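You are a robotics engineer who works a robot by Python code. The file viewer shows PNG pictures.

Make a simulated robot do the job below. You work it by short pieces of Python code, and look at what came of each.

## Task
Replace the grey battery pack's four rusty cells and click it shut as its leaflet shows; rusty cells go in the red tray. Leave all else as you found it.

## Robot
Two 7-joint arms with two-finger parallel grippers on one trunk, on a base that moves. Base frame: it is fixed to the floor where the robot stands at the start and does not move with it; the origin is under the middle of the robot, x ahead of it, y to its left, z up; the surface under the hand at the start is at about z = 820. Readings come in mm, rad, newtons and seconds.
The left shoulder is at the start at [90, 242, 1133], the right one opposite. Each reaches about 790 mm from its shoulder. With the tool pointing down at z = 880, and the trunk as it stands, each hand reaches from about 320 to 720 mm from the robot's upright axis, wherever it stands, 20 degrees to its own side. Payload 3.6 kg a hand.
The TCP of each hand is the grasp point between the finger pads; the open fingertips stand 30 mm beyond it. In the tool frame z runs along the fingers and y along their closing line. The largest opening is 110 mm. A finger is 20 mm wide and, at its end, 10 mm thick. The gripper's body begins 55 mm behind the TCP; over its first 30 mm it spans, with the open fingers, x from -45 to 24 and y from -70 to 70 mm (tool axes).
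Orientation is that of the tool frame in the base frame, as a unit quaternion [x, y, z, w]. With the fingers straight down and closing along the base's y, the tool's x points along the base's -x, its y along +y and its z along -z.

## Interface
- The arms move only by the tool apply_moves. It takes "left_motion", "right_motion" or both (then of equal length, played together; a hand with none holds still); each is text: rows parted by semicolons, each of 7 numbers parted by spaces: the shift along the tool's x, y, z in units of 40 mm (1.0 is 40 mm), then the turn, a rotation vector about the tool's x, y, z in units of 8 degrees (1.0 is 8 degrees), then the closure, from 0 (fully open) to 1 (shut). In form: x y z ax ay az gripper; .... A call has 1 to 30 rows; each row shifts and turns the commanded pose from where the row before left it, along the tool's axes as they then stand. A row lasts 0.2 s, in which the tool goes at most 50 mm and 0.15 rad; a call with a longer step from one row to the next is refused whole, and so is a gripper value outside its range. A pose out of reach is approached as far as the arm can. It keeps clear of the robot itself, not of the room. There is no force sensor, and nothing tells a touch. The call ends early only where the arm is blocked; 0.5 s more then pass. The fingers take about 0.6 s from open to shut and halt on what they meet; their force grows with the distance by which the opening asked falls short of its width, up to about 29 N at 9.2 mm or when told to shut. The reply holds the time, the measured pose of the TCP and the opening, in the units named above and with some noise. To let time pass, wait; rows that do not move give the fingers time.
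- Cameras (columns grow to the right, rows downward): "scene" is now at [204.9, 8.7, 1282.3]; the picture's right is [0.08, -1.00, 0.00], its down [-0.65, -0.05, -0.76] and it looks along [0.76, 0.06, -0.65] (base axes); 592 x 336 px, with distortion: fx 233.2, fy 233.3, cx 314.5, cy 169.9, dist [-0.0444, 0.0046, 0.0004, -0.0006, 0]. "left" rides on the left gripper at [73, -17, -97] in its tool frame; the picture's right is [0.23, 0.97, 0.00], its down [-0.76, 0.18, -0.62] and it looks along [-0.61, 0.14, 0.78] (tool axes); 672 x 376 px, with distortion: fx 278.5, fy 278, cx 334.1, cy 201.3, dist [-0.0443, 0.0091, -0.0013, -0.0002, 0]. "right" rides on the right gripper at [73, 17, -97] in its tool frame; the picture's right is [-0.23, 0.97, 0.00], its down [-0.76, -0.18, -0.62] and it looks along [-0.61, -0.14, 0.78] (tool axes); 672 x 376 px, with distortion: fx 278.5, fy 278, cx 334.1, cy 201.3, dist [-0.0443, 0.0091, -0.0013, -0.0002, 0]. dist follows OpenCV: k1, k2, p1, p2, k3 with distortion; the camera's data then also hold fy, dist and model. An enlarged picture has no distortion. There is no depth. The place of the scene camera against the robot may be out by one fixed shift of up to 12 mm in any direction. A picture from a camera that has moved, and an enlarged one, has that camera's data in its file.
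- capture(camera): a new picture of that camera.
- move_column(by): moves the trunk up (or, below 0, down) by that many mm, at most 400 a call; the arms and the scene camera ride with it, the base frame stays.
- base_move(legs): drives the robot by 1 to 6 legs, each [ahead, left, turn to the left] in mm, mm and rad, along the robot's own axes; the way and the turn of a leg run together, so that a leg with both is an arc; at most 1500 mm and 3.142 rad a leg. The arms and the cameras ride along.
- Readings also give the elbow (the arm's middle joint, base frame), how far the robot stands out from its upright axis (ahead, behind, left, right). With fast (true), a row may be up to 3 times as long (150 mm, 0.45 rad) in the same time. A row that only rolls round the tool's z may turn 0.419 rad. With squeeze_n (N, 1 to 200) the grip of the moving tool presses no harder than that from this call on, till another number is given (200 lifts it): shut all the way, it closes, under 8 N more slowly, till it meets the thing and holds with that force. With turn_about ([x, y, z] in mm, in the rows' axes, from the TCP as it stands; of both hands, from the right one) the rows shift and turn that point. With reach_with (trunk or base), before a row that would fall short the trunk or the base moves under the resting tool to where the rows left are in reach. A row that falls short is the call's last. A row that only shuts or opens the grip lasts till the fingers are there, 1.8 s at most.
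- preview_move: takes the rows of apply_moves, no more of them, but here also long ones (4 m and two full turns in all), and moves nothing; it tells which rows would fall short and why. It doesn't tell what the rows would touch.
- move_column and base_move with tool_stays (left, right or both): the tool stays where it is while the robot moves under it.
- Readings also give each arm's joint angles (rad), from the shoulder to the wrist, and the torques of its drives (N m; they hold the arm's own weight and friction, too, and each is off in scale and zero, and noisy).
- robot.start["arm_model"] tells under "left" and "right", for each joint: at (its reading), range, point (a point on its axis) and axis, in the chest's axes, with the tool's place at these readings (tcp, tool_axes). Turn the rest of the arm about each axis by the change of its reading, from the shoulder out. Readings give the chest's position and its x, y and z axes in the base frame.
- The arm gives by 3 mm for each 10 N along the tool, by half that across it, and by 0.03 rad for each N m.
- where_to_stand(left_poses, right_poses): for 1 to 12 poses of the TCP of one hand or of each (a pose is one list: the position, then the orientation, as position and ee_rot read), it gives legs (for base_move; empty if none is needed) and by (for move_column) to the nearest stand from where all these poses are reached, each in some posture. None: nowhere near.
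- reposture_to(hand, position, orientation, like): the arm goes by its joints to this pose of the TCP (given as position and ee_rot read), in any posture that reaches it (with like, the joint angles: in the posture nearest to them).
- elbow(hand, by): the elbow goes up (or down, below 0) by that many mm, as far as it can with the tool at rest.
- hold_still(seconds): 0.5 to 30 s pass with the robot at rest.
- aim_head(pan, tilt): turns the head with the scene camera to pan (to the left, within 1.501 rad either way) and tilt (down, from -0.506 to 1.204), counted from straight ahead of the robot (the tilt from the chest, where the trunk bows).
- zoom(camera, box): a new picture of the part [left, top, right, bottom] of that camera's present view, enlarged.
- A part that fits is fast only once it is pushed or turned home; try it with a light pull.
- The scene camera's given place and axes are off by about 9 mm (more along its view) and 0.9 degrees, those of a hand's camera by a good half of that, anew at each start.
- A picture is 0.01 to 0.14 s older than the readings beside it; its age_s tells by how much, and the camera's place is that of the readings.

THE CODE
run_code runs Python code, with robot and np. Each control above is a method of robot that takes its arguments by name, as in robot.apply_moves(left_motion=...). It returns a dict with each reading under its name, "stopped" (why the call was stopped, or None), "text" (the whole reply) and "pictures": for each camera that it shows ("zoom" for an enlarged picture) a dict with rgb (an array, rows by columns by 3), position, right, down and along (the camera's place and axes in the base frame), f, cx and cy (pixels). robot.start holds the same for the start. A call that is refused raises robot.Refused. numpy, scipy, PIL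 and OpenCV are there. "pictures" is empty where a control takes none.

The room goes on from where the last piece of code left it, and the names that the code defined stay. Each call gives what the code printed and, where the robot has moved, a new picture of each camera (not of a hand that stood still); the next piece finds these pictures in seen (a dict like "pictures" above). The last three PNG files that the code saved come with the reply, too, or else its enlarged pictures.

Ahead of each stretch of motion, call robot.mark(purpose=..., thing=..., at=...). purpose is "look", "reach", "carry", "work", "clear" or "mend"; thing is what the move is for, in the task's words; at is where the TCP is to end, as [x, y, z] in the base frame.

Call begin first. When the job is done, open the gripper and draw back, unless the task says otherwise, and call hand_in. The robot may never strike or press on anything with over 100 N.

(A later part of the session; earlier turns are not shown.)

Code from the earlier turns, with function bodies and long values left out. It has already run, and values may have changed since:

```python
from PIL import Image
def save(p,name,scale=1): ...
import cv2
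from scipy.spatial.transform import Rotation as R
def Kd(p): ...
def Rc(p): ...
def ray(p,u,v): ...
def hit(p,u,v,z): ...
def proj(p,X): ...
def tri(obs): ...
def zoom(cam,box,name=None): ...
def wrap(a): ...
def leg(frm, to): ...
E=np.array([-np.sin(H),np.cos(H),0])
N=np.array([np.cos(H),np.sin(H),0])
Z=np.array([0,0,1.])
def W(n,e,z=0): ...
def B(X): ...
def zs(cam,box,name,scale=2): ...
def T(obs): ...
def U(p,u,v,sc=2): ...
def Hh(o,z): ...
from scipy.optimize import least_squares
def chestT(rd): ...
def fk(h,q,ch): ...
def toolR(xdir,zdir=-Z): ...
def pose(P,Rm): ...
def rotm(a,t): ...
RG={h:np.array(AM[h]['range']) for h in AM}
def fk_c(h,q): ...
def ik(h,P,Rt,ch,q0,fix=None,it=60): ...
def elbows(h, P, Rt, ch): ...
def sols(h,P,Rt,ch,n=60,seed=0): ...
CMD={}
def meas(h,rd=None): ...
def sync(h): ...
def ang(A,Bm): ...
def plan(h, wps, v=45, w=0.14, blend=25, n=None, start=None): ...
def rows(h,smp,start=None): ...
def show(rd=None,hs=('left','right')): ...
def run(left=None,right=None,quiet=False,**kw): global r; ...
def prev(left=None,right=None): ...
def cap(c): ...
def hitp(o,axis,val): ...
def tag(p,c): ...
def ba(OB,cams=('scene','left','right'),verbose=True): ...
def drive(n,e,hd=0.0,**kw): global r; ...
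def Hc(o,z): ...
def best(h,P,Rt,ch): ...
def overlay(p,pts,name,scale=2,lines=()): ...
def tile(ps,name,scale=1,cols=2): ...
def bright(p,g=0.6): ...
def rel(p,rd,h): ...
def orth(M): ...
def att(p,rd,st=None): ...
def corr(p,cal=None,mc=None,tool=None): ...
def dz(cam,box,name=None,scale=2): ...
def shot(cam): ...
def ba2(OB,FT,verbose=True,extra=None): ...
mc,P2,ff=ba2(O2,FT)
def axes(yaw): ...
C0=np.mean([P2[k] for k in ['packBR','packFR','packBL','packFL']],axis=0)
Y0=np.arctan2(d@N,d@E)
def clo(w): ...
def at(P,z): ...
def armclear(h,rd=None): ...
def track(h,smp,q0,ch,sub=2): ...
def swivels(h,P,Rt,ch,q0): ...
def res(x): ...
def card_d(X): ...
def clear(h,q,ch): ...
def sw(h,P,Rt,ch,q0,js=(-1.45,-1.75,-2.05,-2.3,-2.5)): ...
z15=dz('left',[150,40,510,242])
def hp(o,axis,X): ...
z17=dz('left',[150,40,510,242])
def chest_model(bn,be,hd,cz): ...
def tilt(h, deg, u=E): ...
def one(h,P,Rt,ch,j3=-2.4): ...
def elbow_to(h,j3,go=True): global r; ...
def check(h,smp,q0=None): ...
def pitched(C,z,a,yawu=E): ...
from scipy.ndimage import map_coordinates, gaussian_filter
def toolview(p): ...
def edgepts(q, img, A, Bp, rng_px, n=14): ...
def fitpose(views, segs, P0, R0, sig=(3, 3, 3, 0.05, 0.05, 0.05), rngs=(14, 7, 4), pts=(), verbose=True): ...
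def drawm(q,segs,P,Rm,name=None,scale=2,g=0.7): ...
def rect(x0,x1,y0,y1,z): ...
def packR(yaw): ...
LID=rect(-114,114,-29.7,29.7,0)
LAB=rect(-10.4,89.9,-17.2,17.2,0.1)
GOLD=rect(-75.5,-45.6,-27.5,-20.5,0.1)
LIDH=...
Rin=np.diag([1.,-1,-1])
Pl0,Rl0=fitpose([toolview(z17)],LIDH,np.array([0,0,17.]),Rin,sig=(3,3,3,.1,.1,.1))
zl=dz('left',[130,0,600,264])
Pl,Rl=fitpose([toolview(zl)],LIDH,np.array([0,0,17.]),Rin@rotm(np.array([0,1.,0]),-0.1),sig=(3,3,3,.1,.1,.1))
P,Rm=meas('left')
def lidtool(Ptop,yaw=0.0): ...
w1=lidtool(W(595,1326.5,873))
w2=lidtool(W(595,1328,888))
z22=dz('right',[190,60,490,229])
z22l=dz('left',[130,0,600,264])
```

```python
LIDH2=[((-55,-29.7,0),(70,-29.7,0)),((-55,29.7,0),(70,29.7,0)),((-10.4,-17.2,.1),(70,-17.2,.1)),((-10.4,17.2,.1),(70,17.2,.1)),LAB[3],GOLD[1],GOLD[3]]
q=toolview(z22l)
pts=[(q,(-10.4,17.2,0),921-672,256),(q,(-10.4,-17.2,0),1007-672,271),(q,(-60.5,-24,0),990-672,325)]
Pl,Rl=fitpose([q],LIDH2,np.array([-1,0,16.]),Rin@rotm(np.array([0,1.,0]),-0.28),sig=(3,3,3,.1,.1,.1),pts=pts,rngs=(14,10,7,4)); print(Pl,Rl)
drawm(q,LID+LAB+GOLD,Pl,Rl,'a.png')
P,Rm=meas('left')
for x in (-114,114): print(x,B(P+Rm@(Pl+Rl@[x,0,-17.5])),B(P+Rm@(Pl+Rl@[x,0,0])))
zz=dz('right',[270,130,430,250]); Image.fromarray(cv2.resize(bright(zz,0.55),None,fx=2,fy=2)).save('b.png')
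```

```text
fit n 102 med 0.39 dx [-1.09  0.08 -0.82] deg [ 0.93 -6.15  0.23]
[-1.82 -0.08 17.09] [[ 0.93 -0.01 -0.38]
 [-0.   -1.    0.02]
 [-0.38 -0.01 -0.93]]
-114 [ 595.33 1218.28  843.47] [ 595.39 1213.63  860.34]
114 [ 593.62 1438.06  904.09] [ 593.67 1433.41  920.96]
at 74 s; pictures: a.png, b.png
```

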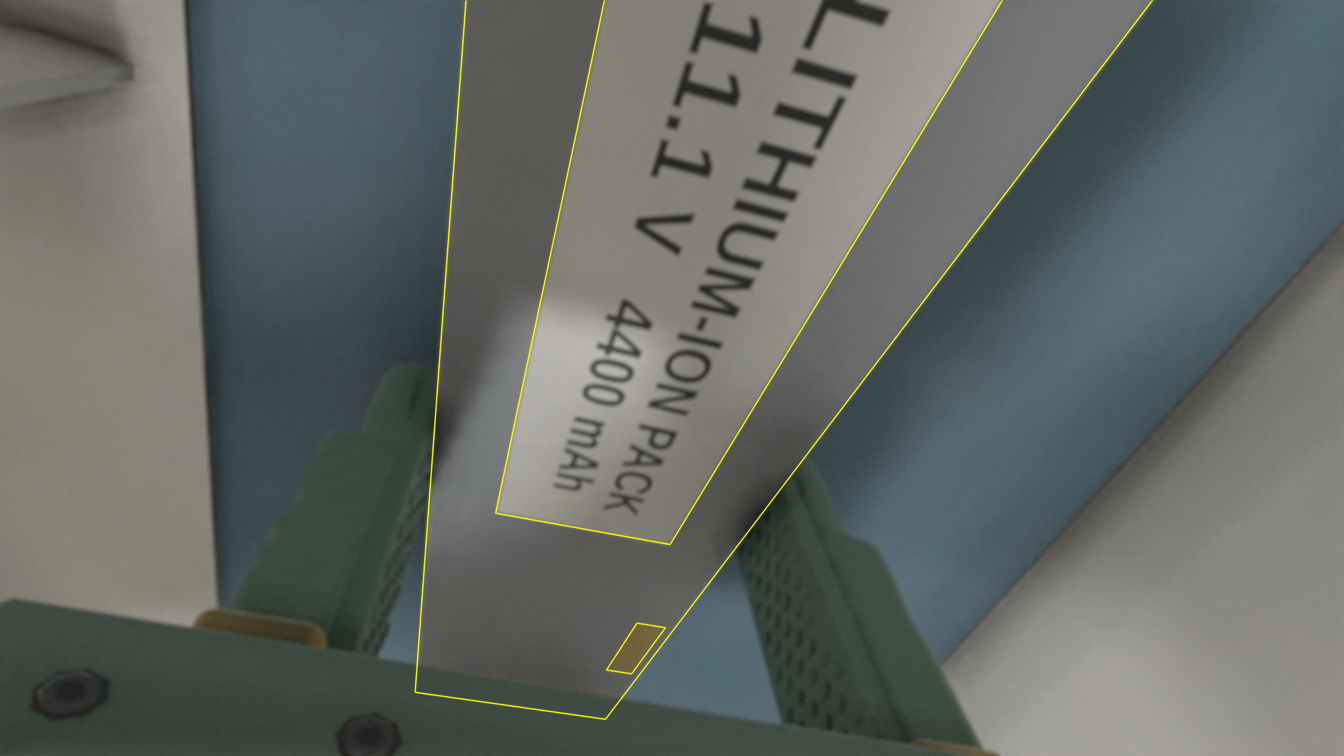

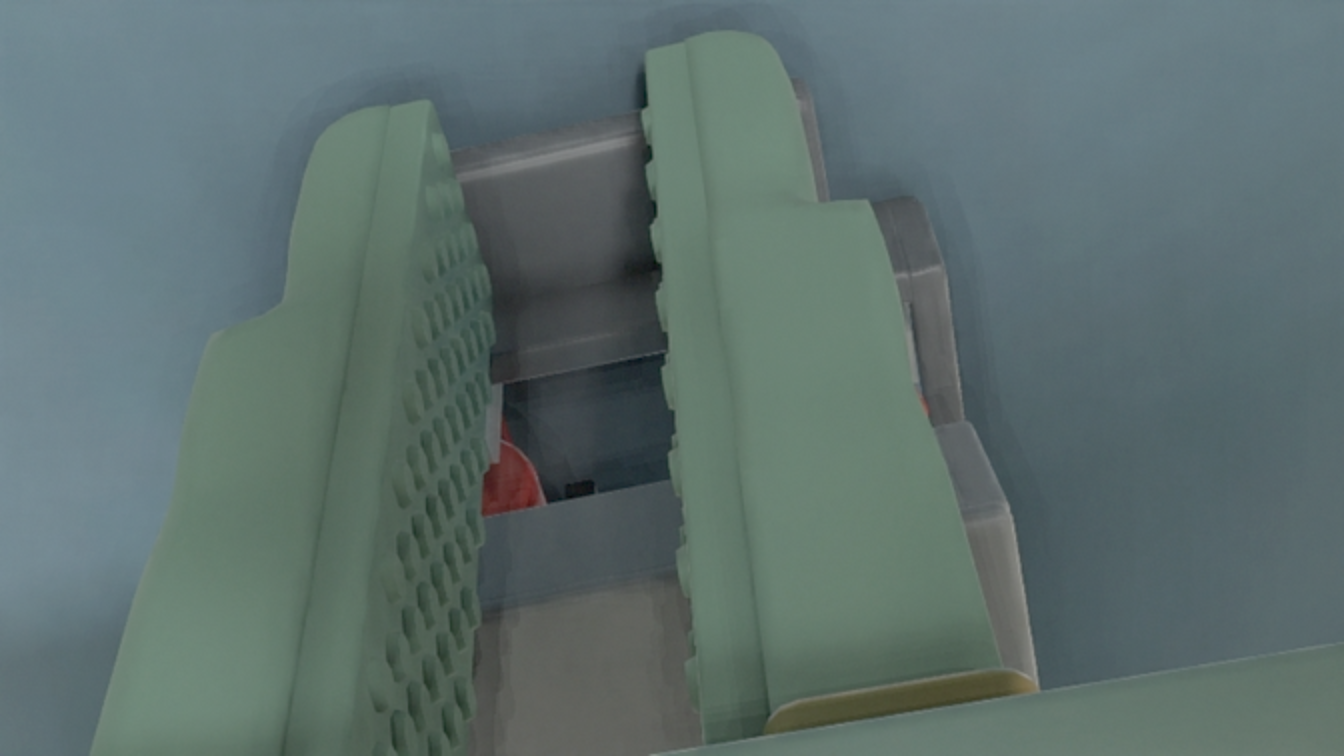

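```python
Pc_,Rc_=CMD['left']
wl=[(Pc_+W(0,5,7),Rc_),(Pc_+W(0,16,16),Rc_),lidtool(W(597,1375,910))]
sml=plan('left',wl,v=9,w=0.07,blend=5)
Pr_=CMD['right'][0]
smr=plan('right',[(at(Pr_,856),),(at(Pr_,866)-E*5,)],v=6,blend=3)
smr+=plan('right',[(W(595,1130,985),None,clo(44))],v=28,start=smr[-1][:2])
check('left',sml);check('right',smr)
robot.mark(purpose="carry", thing="lid of the grey battery pack", at=list(wl[-1][0]))
run(left=sml,right=smr); print(armclear('left'),armclear('right'))
z23l=dz('left',[130,0,600,264]); z23=dz('right',[190,100,490,269],'b.png')
q=toolview(z23l); Pl,Rl=fitpose([q],LIDH2,Pl,Rl,sig=(3,3,3,.1,.1,.1),rngs=(14,10,7,4)); print(Pl,Rl)
drawm(q,LID+LAB+GOLD,Pl,Rl,'a.png');
```

```text
left rows 8 min card gap 56 at row 0 max elbow e 1681 end elbow [ 424.01 1680.67 1160.78] end q [ 2.03  0.44 -1.93  1.53  2.34 -1.17 -0.32] min lim 0.47
right rows 11 min card gap 32 at row 0 max elbow e 1001 end elbow [ 380.21  947.9  1238.85] end q [ 2.37  0.54 -2.21  1.57 -1.52  1.53  1.92] min lim 0.35
t 76.6 stopped None base [  34.87 1334.42] -0.003 chest [ 117.85 1333.02 1109.8 ]
  left [ 596.92 1383.32  924.8 ] err [ 0.06  0.18 -0.33] 0.002 w 59.2 el [ 425.84 1679.89 1162.  ] q [ 2.03  0.44 -1.93  1.53  2.33 -1.17 -0.32] tq [16.24  0.03  8.53 -0.81  0.26  0.31 -0.1 ]
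  right [ 594.35 1130.82  984.3 ] err [-0.65  0.82 -0.7 ] 0.01 w 44.1 el [ 381.06  950.21 1241.2 ] q [ 2.36  0.55 -2.2   1.57 -1.53  1.54  1.91] tq [17.14 -2.68  6.24 -1.68 -0.12  0.19 -0.01]
79 103
fit n 96 med 0.44 dx [ 0.5  -0.05  0.01] deg [-0.8   5.51 -0.3 ]
[-1.36 -0.04 16.89] [[ 0.96  0.   -0.29]
 [ 0.   -1.    0.  ]
 [-0.29 -0.   -0.96]]
at 77 s; pictures: scene, right, left, b.png, a.png
```

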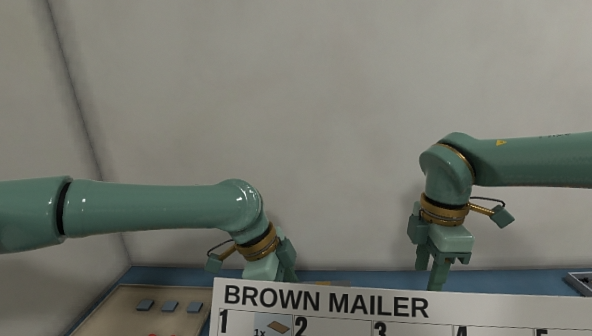

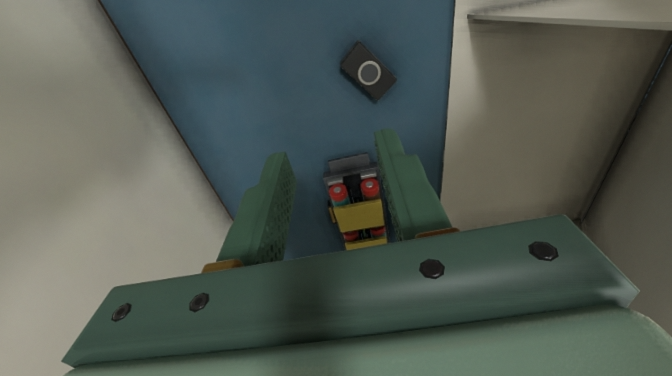

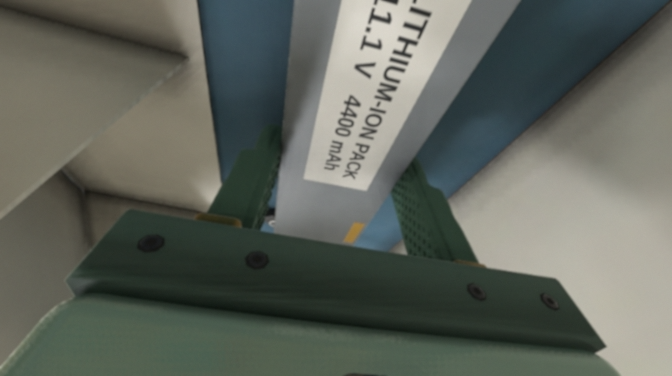

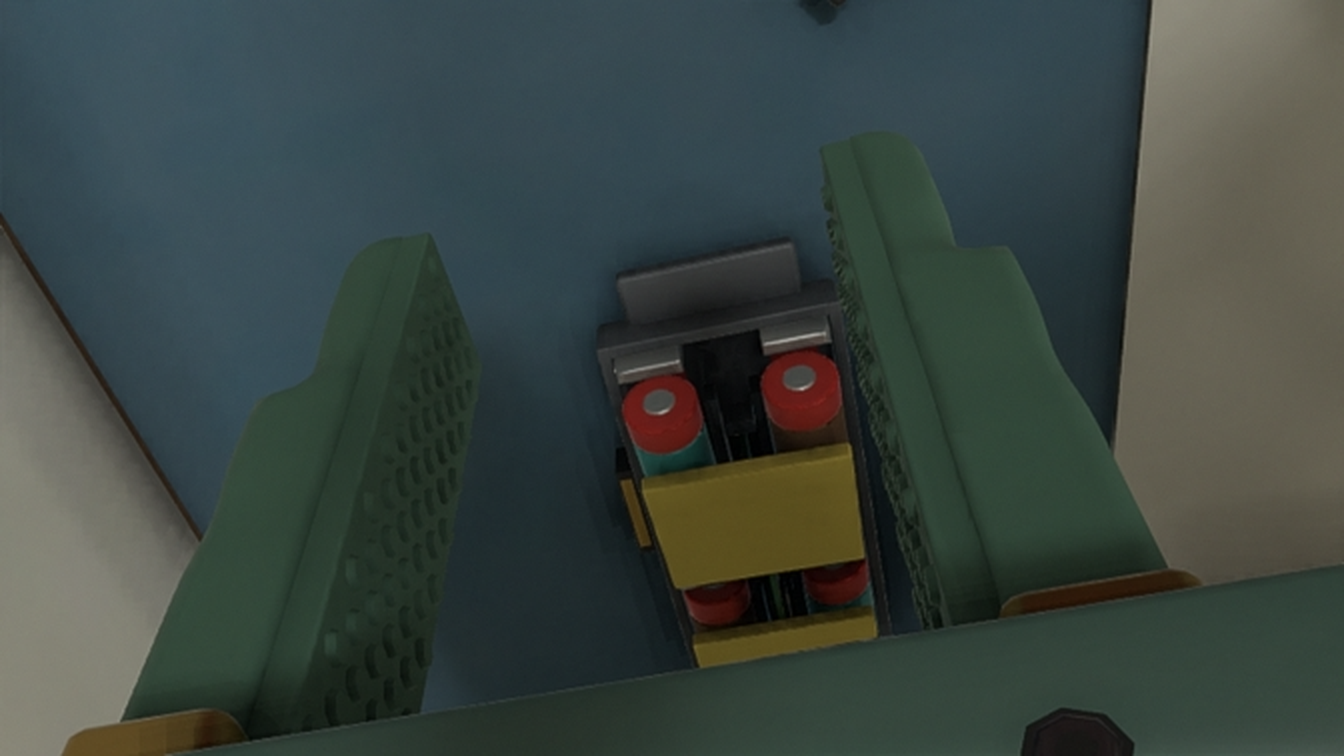

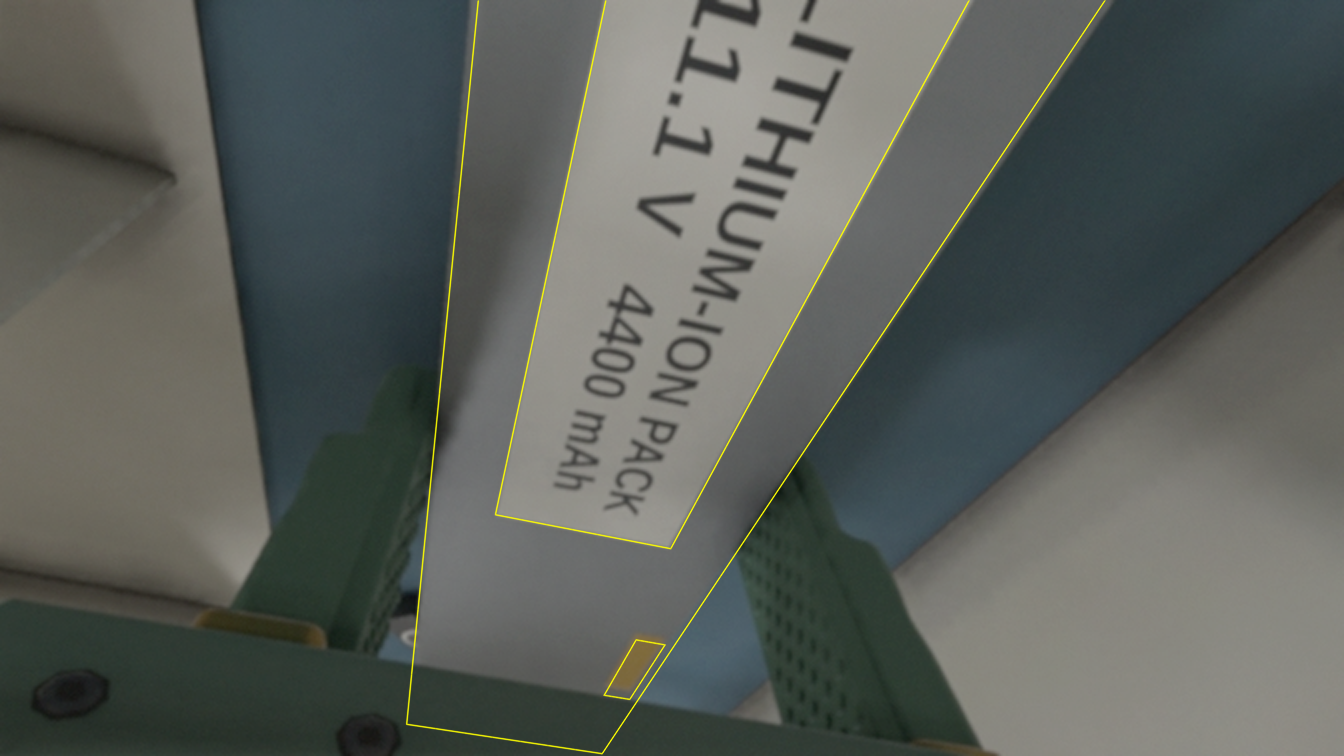

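```python
wl=[lidtool(W(600,1470,905),np.radians(-55)),lidtool(W(600,1505,875),np.radians(-90))]
sml=plan('left',wl,v=30,w=0.13,blend=25)
check('left',sml); prev(left=sml)
for s_ in sml[::2]:
    print([B(s_[0]+s_[1]@(Pl+Rl@[x,y,-17.5])).round() for x,y in [(-114,-30),(-114,30),(114,-30),(114,30)]])
```

```text
left rows 14 min card gap 53 at row 12 max elbow e 1708 end elbow [ 392.86 1673.51 1253.85] end q [ 2.41  0.37 -2.54  1.84  1.93 -0.81  1.46] min lim 0.03
every row is in reach
[array([ 634., 1268.,  903.]), array([ 574., 1265.,  902.]), array([ 621., 1495.,  882.]), array([ 561., 1491.,  882.])]
[array([ 661., 1303.,  899.]), array([ 603., 1286.,  899.]), array([ 594., 1521.,  883.]), array([ 537., 1503.,  883.])]
[array([ 684., 1345.,  894.]), array([ 632., 1314.,  895.]), array([ 567., 1541.,  885.]), array([ 515., 1510.,  885.])]
[array([ 702., 1391.,  890.]), array([ 659., 1349.,  890.]), array([ 541., 1553.,  886.]), array([ 498., 1511.,  886.])]
[array([ 713., 1437.,  883.]), array([ 682., 1386.,  883.]), array([ 518., 1556.,  883.]), array([ 487., 1505.,  883.])]
[array([ 718., 1482.,  872.]), array([ 700., 1425.,  872.]), array([ 500., 1550.,  872.]), array([ 483., 1493.,  872.])]
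[array([ 716., 1525.,  860.]), array([ 712., 1465.,  860.]), array([ 488., 1538.,  860.]), array([ 484., 1478.,  860.])]
at 77 s; pictures: scene
```

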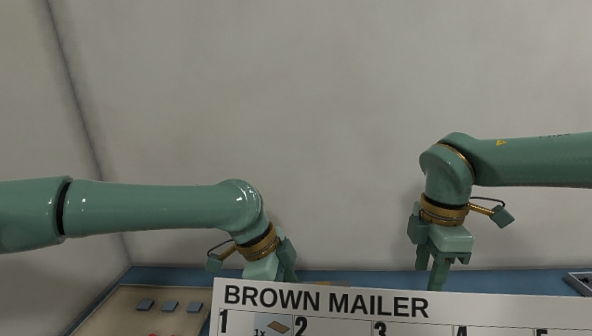

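```python
robot.mark(purpose="carry", thing="lid of the grey battery pack", at=list(lidtool(W(600,1505,837.5),np.radians(-90))[0]))
run(left=sml); print(armclear('left'))
sl24=shot('left'); z24l=dz('left',[130,0,600,264])
q=toolview(z24l); Pl,Rl=fitpose([q],LIDH2,Pl,Rl,sig=(3,3,3,.1,.1,.1),rngs=(14,10,7,4)); print(Pl,Rl)
save(sl24,'a.png',2)
z24r=dz('right',[305,145,415,255]); Image.fromarray(cv2.resize(bright(z24r,0.65),None,fx=2,fy=2,interpolation=cv2.INTER_CUBIC)).save('b.png')
```

```text
t 79.8 stopped None base [  34.87 1334.42] -0.003 chest [ 118.17 1332.54 1109.6 ]
  left [ 595.1  1504.42  890.9 ] err [ 1.25 -0.58  0.11] 0.005 w 59.2 el [ 396.46 1725.   1192.7 ] q [ 2.2   0.58 -2.21  1.84  1.82 -1.16  1.57] tq [13.91 -0.57  7.72 -1.21 -0.16  0.07 -0.14]
53
fit n 94 med 0.48 dx [0.44 0.15 0.33] deg [ 0.55  0.05 -0.12]
[-1.04 -0.18 16.45] [[ 0.96 -0.   -0.29]
 [ 0.   -1.    0.01]
 [-0.29 -0.01 -0.96]]
at 80 s; pictures: scene, left, a.png, b.png
```

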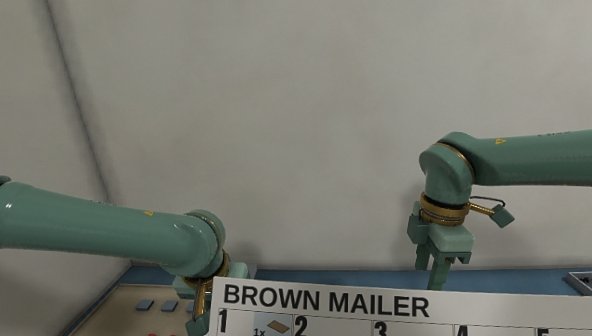

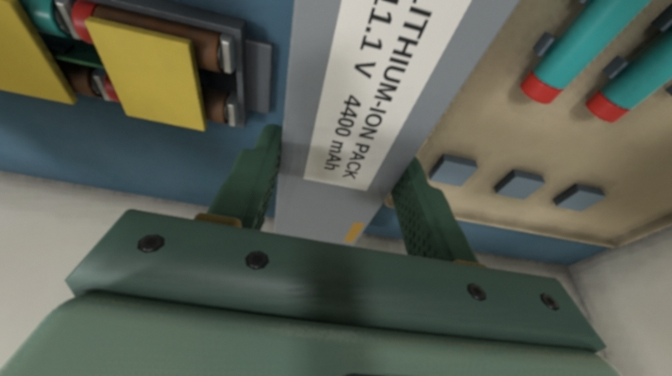

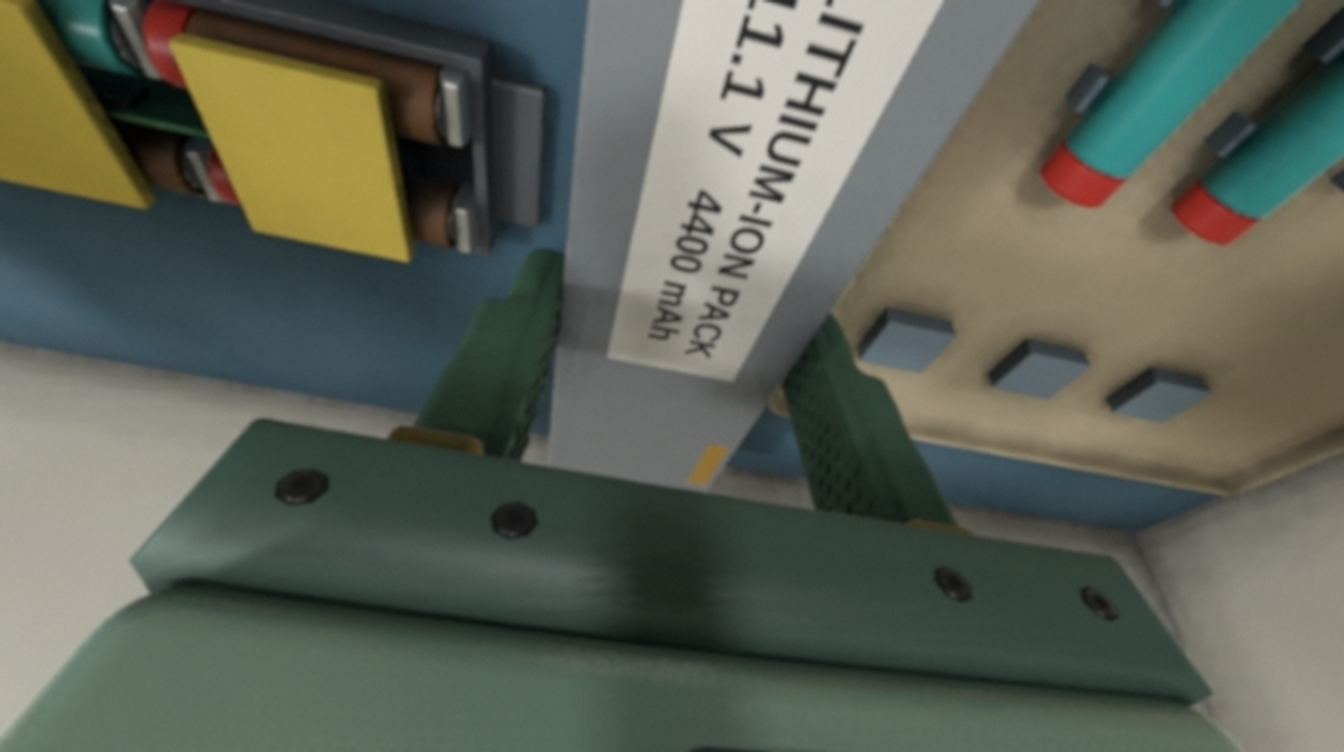

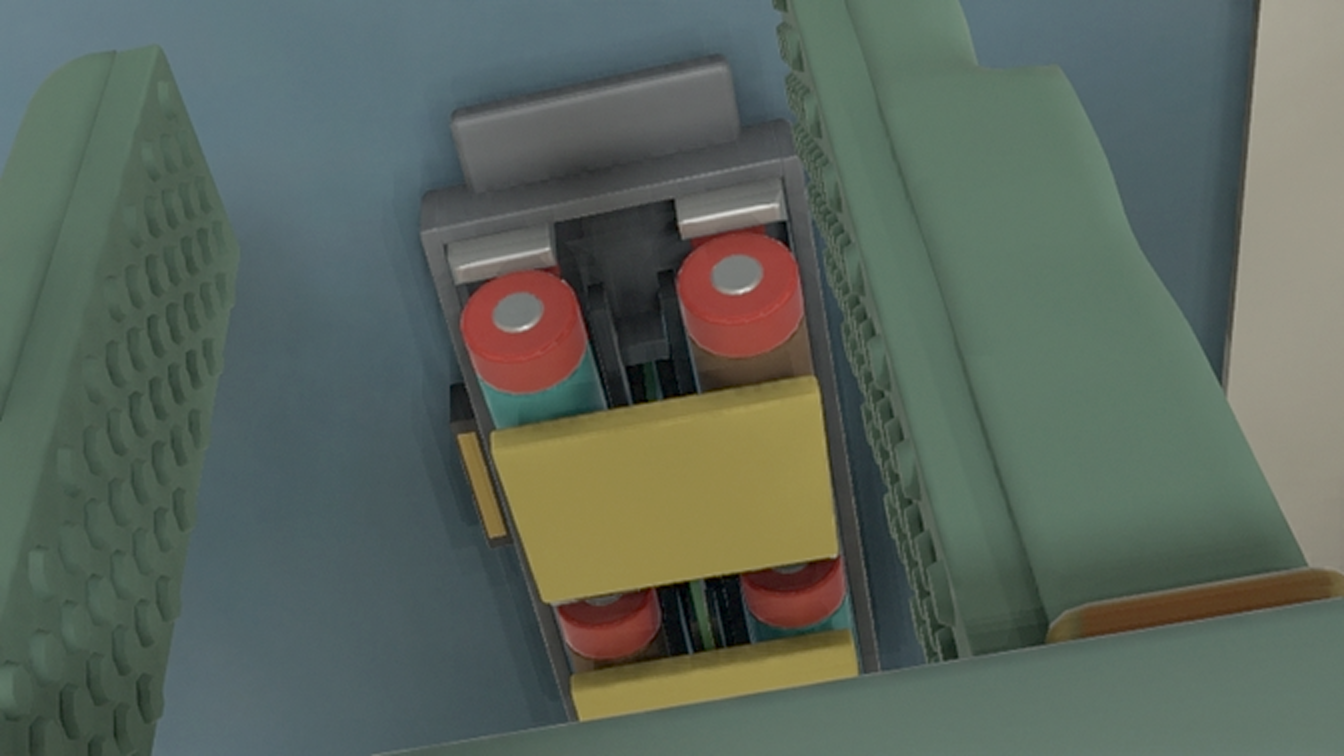

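```python
z24a=dz('left',[0,0,290,163],'a.png'); z24b=dz('left',[380,20,672,260],'b.png')
print('tab',Hc(U(sl24,543,88),823.5),Hc(U(sl24,541,225),823.5),'tray corner',Hc(U(sl24,775,402),828),Hc(U(sl24,845,290),828))
for uv in [(912,341),(1043,369),(1166,396)]: print(Hc(U(sl24,*uv),828))
```

```text
tab [ 574.01 1458.95  823.5 ] [ 616.66 1460.24  823.5 ] tray corner [ 676.61 1560.92  828.  ] [ 611.49 1559.41  828.  ]
[ 626.81 1593.3   828.  ]
[ 626.09 1647.81  828.  ]
[ 625.6  1704.81  828.  ]
at 80 s; pictures: a.png, b.png
```

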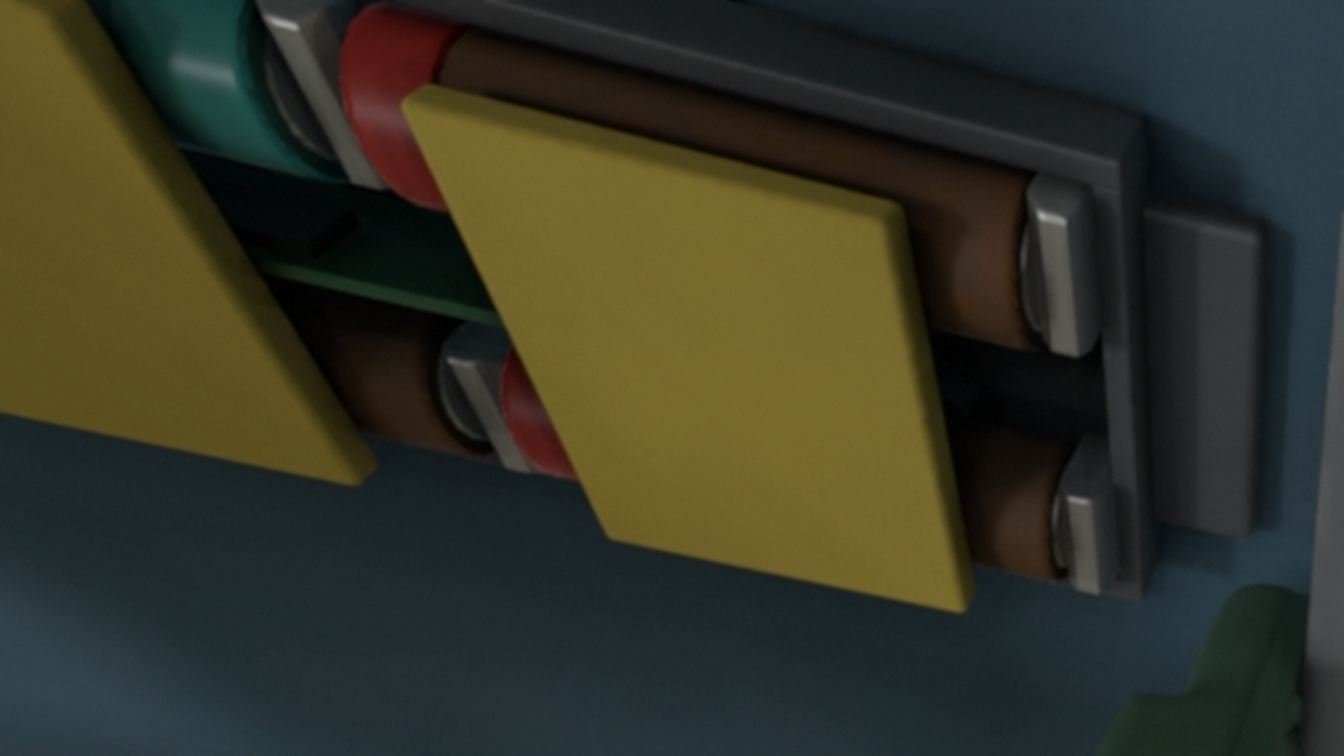

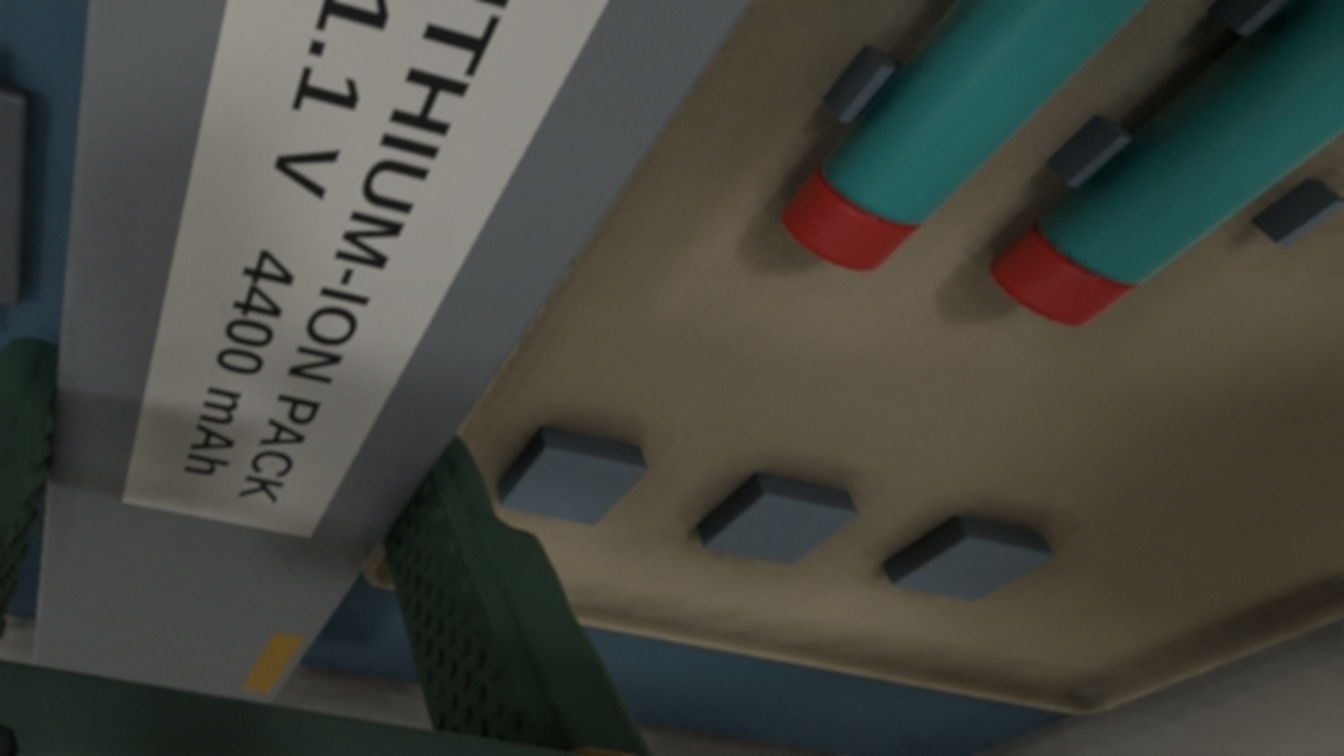

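```python
print('R tab',Hc(U(z24r,453,120),823.5),Hc(U(z24r,728,66),823.5),'rim',Hc(U(z24r,423,234),831.4),Hc(U(z24r,801,160),831.4))
print('L tab',Hc(U(z24a,1262,232),823.5),Hc(U(z24a,1249,534),823.5),'rim',Hc(U(z24a,1119,161),831.4),Hc(U(z24a,1141,597),831.4))
for zt in (845,):
    print('padL',[Hc(U(z24a,*uv),zt) for uv in [(402,103),(886,218),(965,613),(608,539)]])
    print('padM',[Hc(U(z24a,*uv),zt) for uv in [(358,485),(40,0)]])
    print('padR',[Hc(U(z24r,*uv),zt) for uv in [(493,447),(818,394),(837,556),(545,603)]],[Hc(U(z24r,*uv),zt) for uv in [(573,690),(852,646)]])
for uv in [(519,313),(737,273)]:
    o,w=ray(corr(z24r),*U(z24r,*uv)[1:]); print([B(o+w*(zc-o[2])/w[2]) for zc in (832,833)])
```

```text
R tab [ 615.76 1205.09  823.5 ] [ 572.88 1205.77  823.5 ] rim [ 624.09 1219.38  831.4 ] [ 564.68 1219.88  831.4 ]
L tab [ 574.61 1459.46  823.5 ] [ 617.3  1459.33  823.5 ] rim [ 567.06 1445.87  831.4 ] [ 626.12 1445.83  831.4 ]
padL [array([ 572.21, 1383.25,  845.  ]), array([ 571.52, 1426.71,  845.  ]), array([ 622.81, 1426.51,  845.  ]), array([ 622.99, 1382.75,  845.  ])]
padM [array([ 622.73, 1354.21,  845.  ]), array([ 571.1 , 1354.38,  845.  ])]
padR [array([ 620.87, 1253.08,  845.  ]), array([ 568.46, 1254.64,  845.  ]), array([ 569.71, 1290.14,  845.  ]), array([ 620.11, 1289.17,  845.  ])] [array([ 619.81, 1311.54,  845.  ]), array([ 569.72, 1312.33,  845.  ])]
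[array([ 612.74, 1237.3 ,  832.  ]), array([ 612.6, 1236.6,  833. ])]
[array([ 577.35, 1237.83,  832.  ]), array([ 577.36, 1237.13,  833.  ])]
at 80 s; pictures: none, as the robot has not moved
```

```python
z24c=dz('right',[322,165,392,205]); Image.fromarray(cv2.resize(bright(z24c,0.65),None,fx=2,fy=2,interpolation=cv2.INTER_CUBIC)).save('b.png')
LP=W(600,1508.5,837.3)
wl=[lidtool(at(LP,860),np.radians(-90)),lidtool(at(LP,841),np.radians(-90))]
sml=plan('left',wl,v=10,blend=5)+[(*lidtool(LP,np.radians(-90)),1.0)]
check('left',sml)
robot.mark(purpose="carry", thing="lid of the grey battery pack", at=list(sml[-1][0]))
run(left=sml); print(armclear('left'))
z25l=dz('left',[130,0,600,264])
q=toolview(z25l); Pl2,Rl2=fitpose([q],LIDH2,Pl,Rl,sig=(3,3,3,.1,.1,.1),rngs=(14,10,7,4)); print(Pl2,Rl2)
P,Rm=meas('left')
for x in (-114,114): print(x,B(P+Rm@(Pl2+Rl2@[x,0,-17.5])))
```

```text
left rows 6 min card gap 54 at row 0 max elbow e 1724 end elbow [ 405.31 1720.2  1172.78] end q [ 2.12  0.56 -2.23  1.82  1.72 -1.11  1.61] min lim 0.33
t 81.3 stopped None base [  34.87 1334.42] -0.003 chest [ 118.36 1331.11 1108.8 ]
  left [ 592.46 1507.92  852.3 ] err [-1.84 -0.56 -0.46] 0.014 w 59.5 el [ 405.25 1726.63 1168.  ] q [ 2.08  0.59 -2.17  1.84  1.69 -1.17  1.64] tq [12.91 -0.96  6.59 -0.56  0.24  0.03 -0.26]
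63
fit n 97 med 0.4 dx [-0.34 -0.08 -0.22] deg [0.29 0.1  0.1 ]
[-1.31 -0.1  16.76] [[ 0.96 -0.   -0.28]
 [ 0.   -1.    0.02]
 [-0.28 -0.02 -0.96]]
-114 [ 712.9  1508.56  820.66]
114 [ 484.92 1506.93  817.72]
at 81 s; pictures: scene, left, b.png
```

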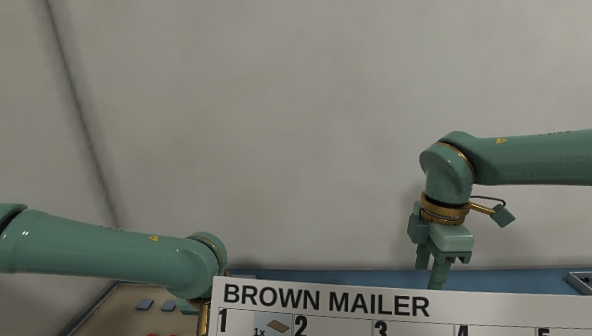

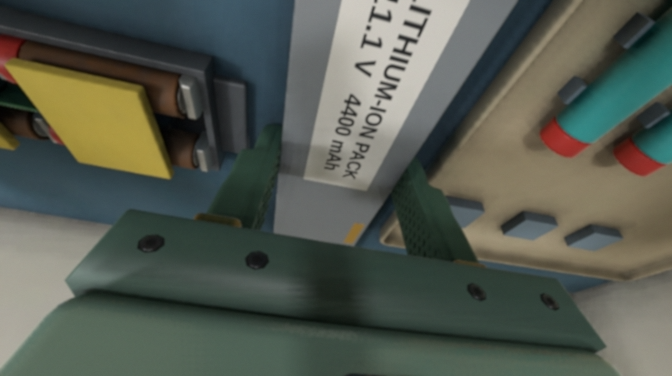

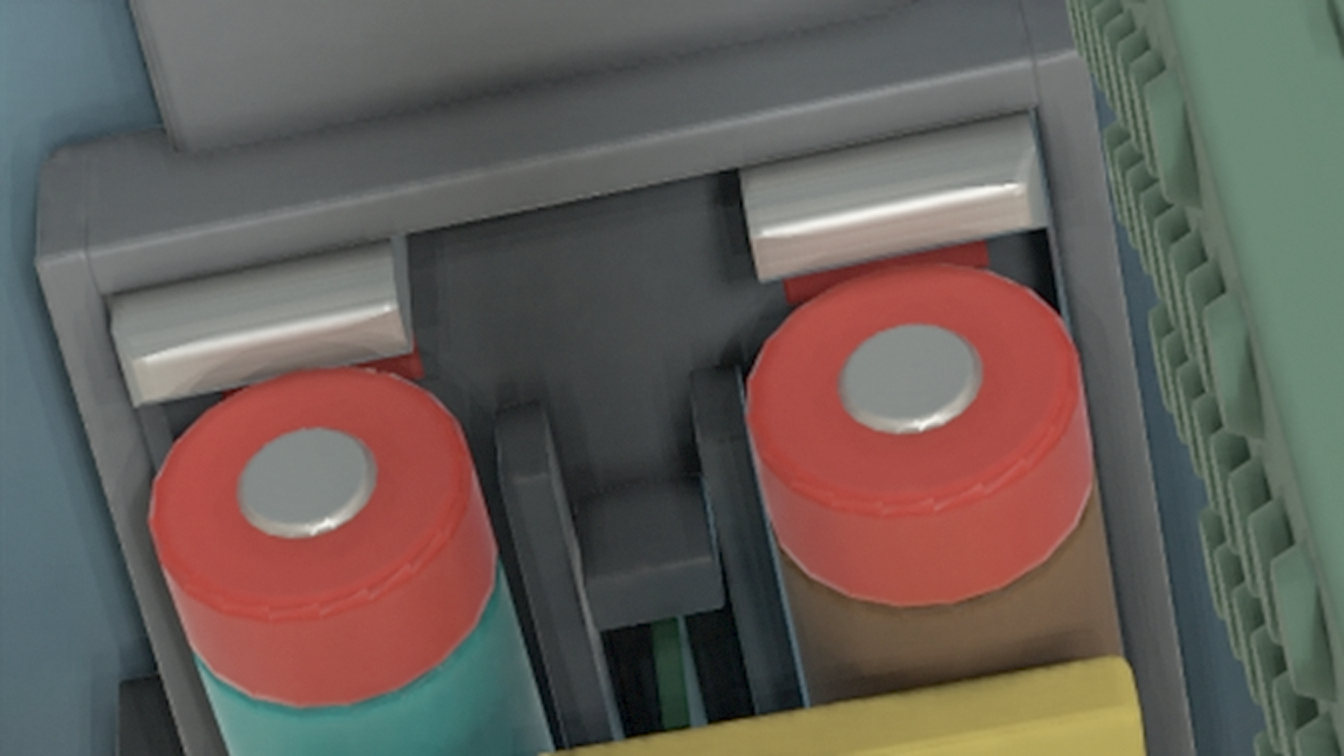

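```python
z25a=dz('left',[0,20,290,183]); z25b=dz('left',[380,20,672,290])
def track(h,smp,q0,ch):
    q=np.array(q0,float); out=[]
    for P,Rm,g in smp:
        q,ok=ik(h,P,Rm,ch,q)
        p,Rr,pts,axs=fk(h,q,ch); J=np.r_[np.cross(axs,p-pts).T/300,axs.T]; nv=np.linalg.svd(J)[2][-1]
        m0=np.array([.4,.5,.4,.2,.4,.4,.4]); push=np.maximum(0,m0-(q-RG[h][:,0]))-np.maximum(0,m0-(RG[h][:,1]-q))
        q,ok=ik(h,P,Rm,ch,q+nv*(nv@push)*0.6); out.append(q)
    return out
print('left wall',Hc(U(sl24,1140,531),820),Hc(U(z24b,1344,632),832))
Pc_,Rc_=CMD['left']
robot.mark(purpose="clear", thing="lid of the grey battery pack", at=list(Pc_-Rc_[:,2]*30))
run(left=[(Pc_,Rc_,clo(67))],quiet=True)
PADL=W(597,1405)
sml=plan('left',[(Pc_-Rc_[:,2]*32,Rc_),(W(597,1470,925),toolR(np.cos(0.9)*E-np.sin(0.9)*N)),(at(PADL,905),toolR(E),clo(63))],v=26,w=0.14,blend=20)
check('left',sml)
robot.mark(purpose="reach", thing="left yellow pad", at=list(at(PADL,869)))
run(left=sml); print(armclear('left'))
z26=dz('left',[130,0,600,264],'a.png')
```

```text
left wall [ 743.74 1825.1   820.  ] [ 619.72 1810.88  832.  ]
left rows 14 min card gap 53 at row 1 max elbow e 1731 end elbow [ 440.5  1643.98 1139.05] end q [ 1.95  0.32 -1.82  1.44  2.24 -1.66  0.02] min lim 0.4
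t 85.3 stopped None base [  34.87 1334.42] -0.003 chest [ 117.27 1332.52 1109.2 ]
  left [ 597.28 1404.04  904.2 ] err [ 0.28 -0.96 -0.8 ] 0.006 w 63.0 el [ 443.7  1644.25 1139.7 ] q [ 1.93  0.31 -1.81  1.44  2.24 -1.68  0.04] tq [16.43  0.34  8.08 -0.48  0.09  0.   -0.06]
68
at 85 s; pictures: scene, left, a.png
```

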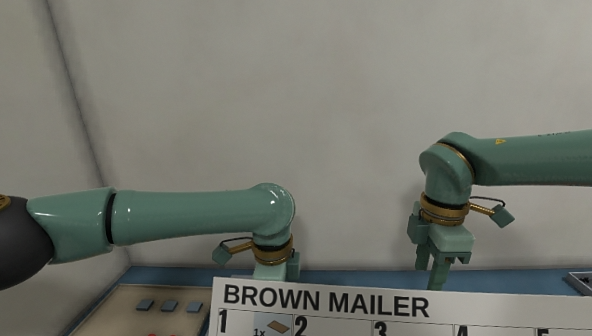

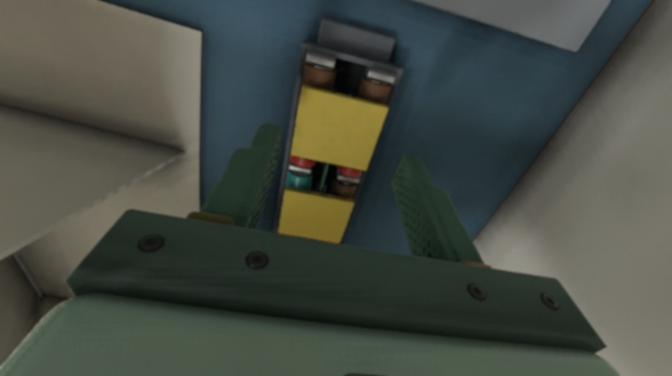

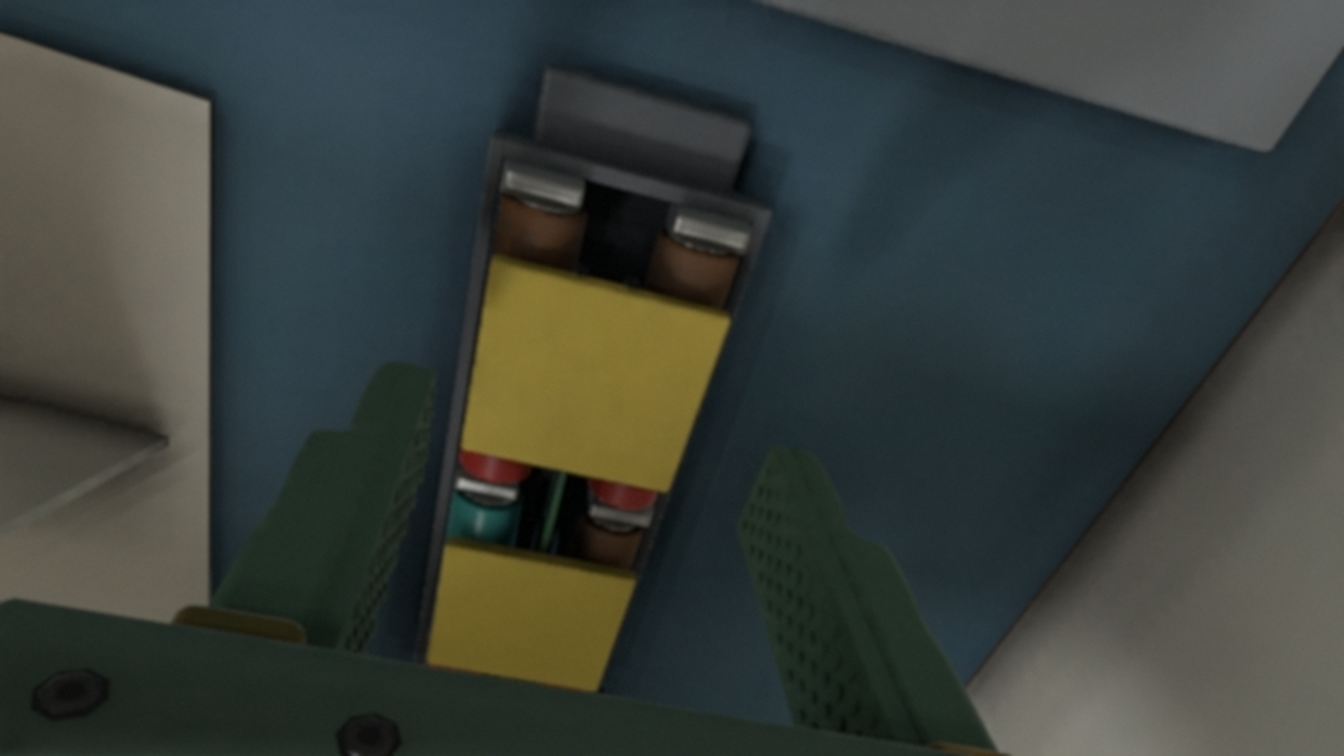

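```python
z26b=dz('left',[240,10,460,134]); z26c=dz('left',[230,125,440,243])
def sv(p,name,g=0.65): Image.fromarray(cv2.resize(bright(p,g),None,fx=2,fy=2,interpolation=cv2.INTER_CUBIC)).save(name)
sv(z25a,'a.png');sv(z26b,'b.png');sv(z26c,'c.png')
```

```text
at 85 s; pictures: a.png, b.png, c.png
```

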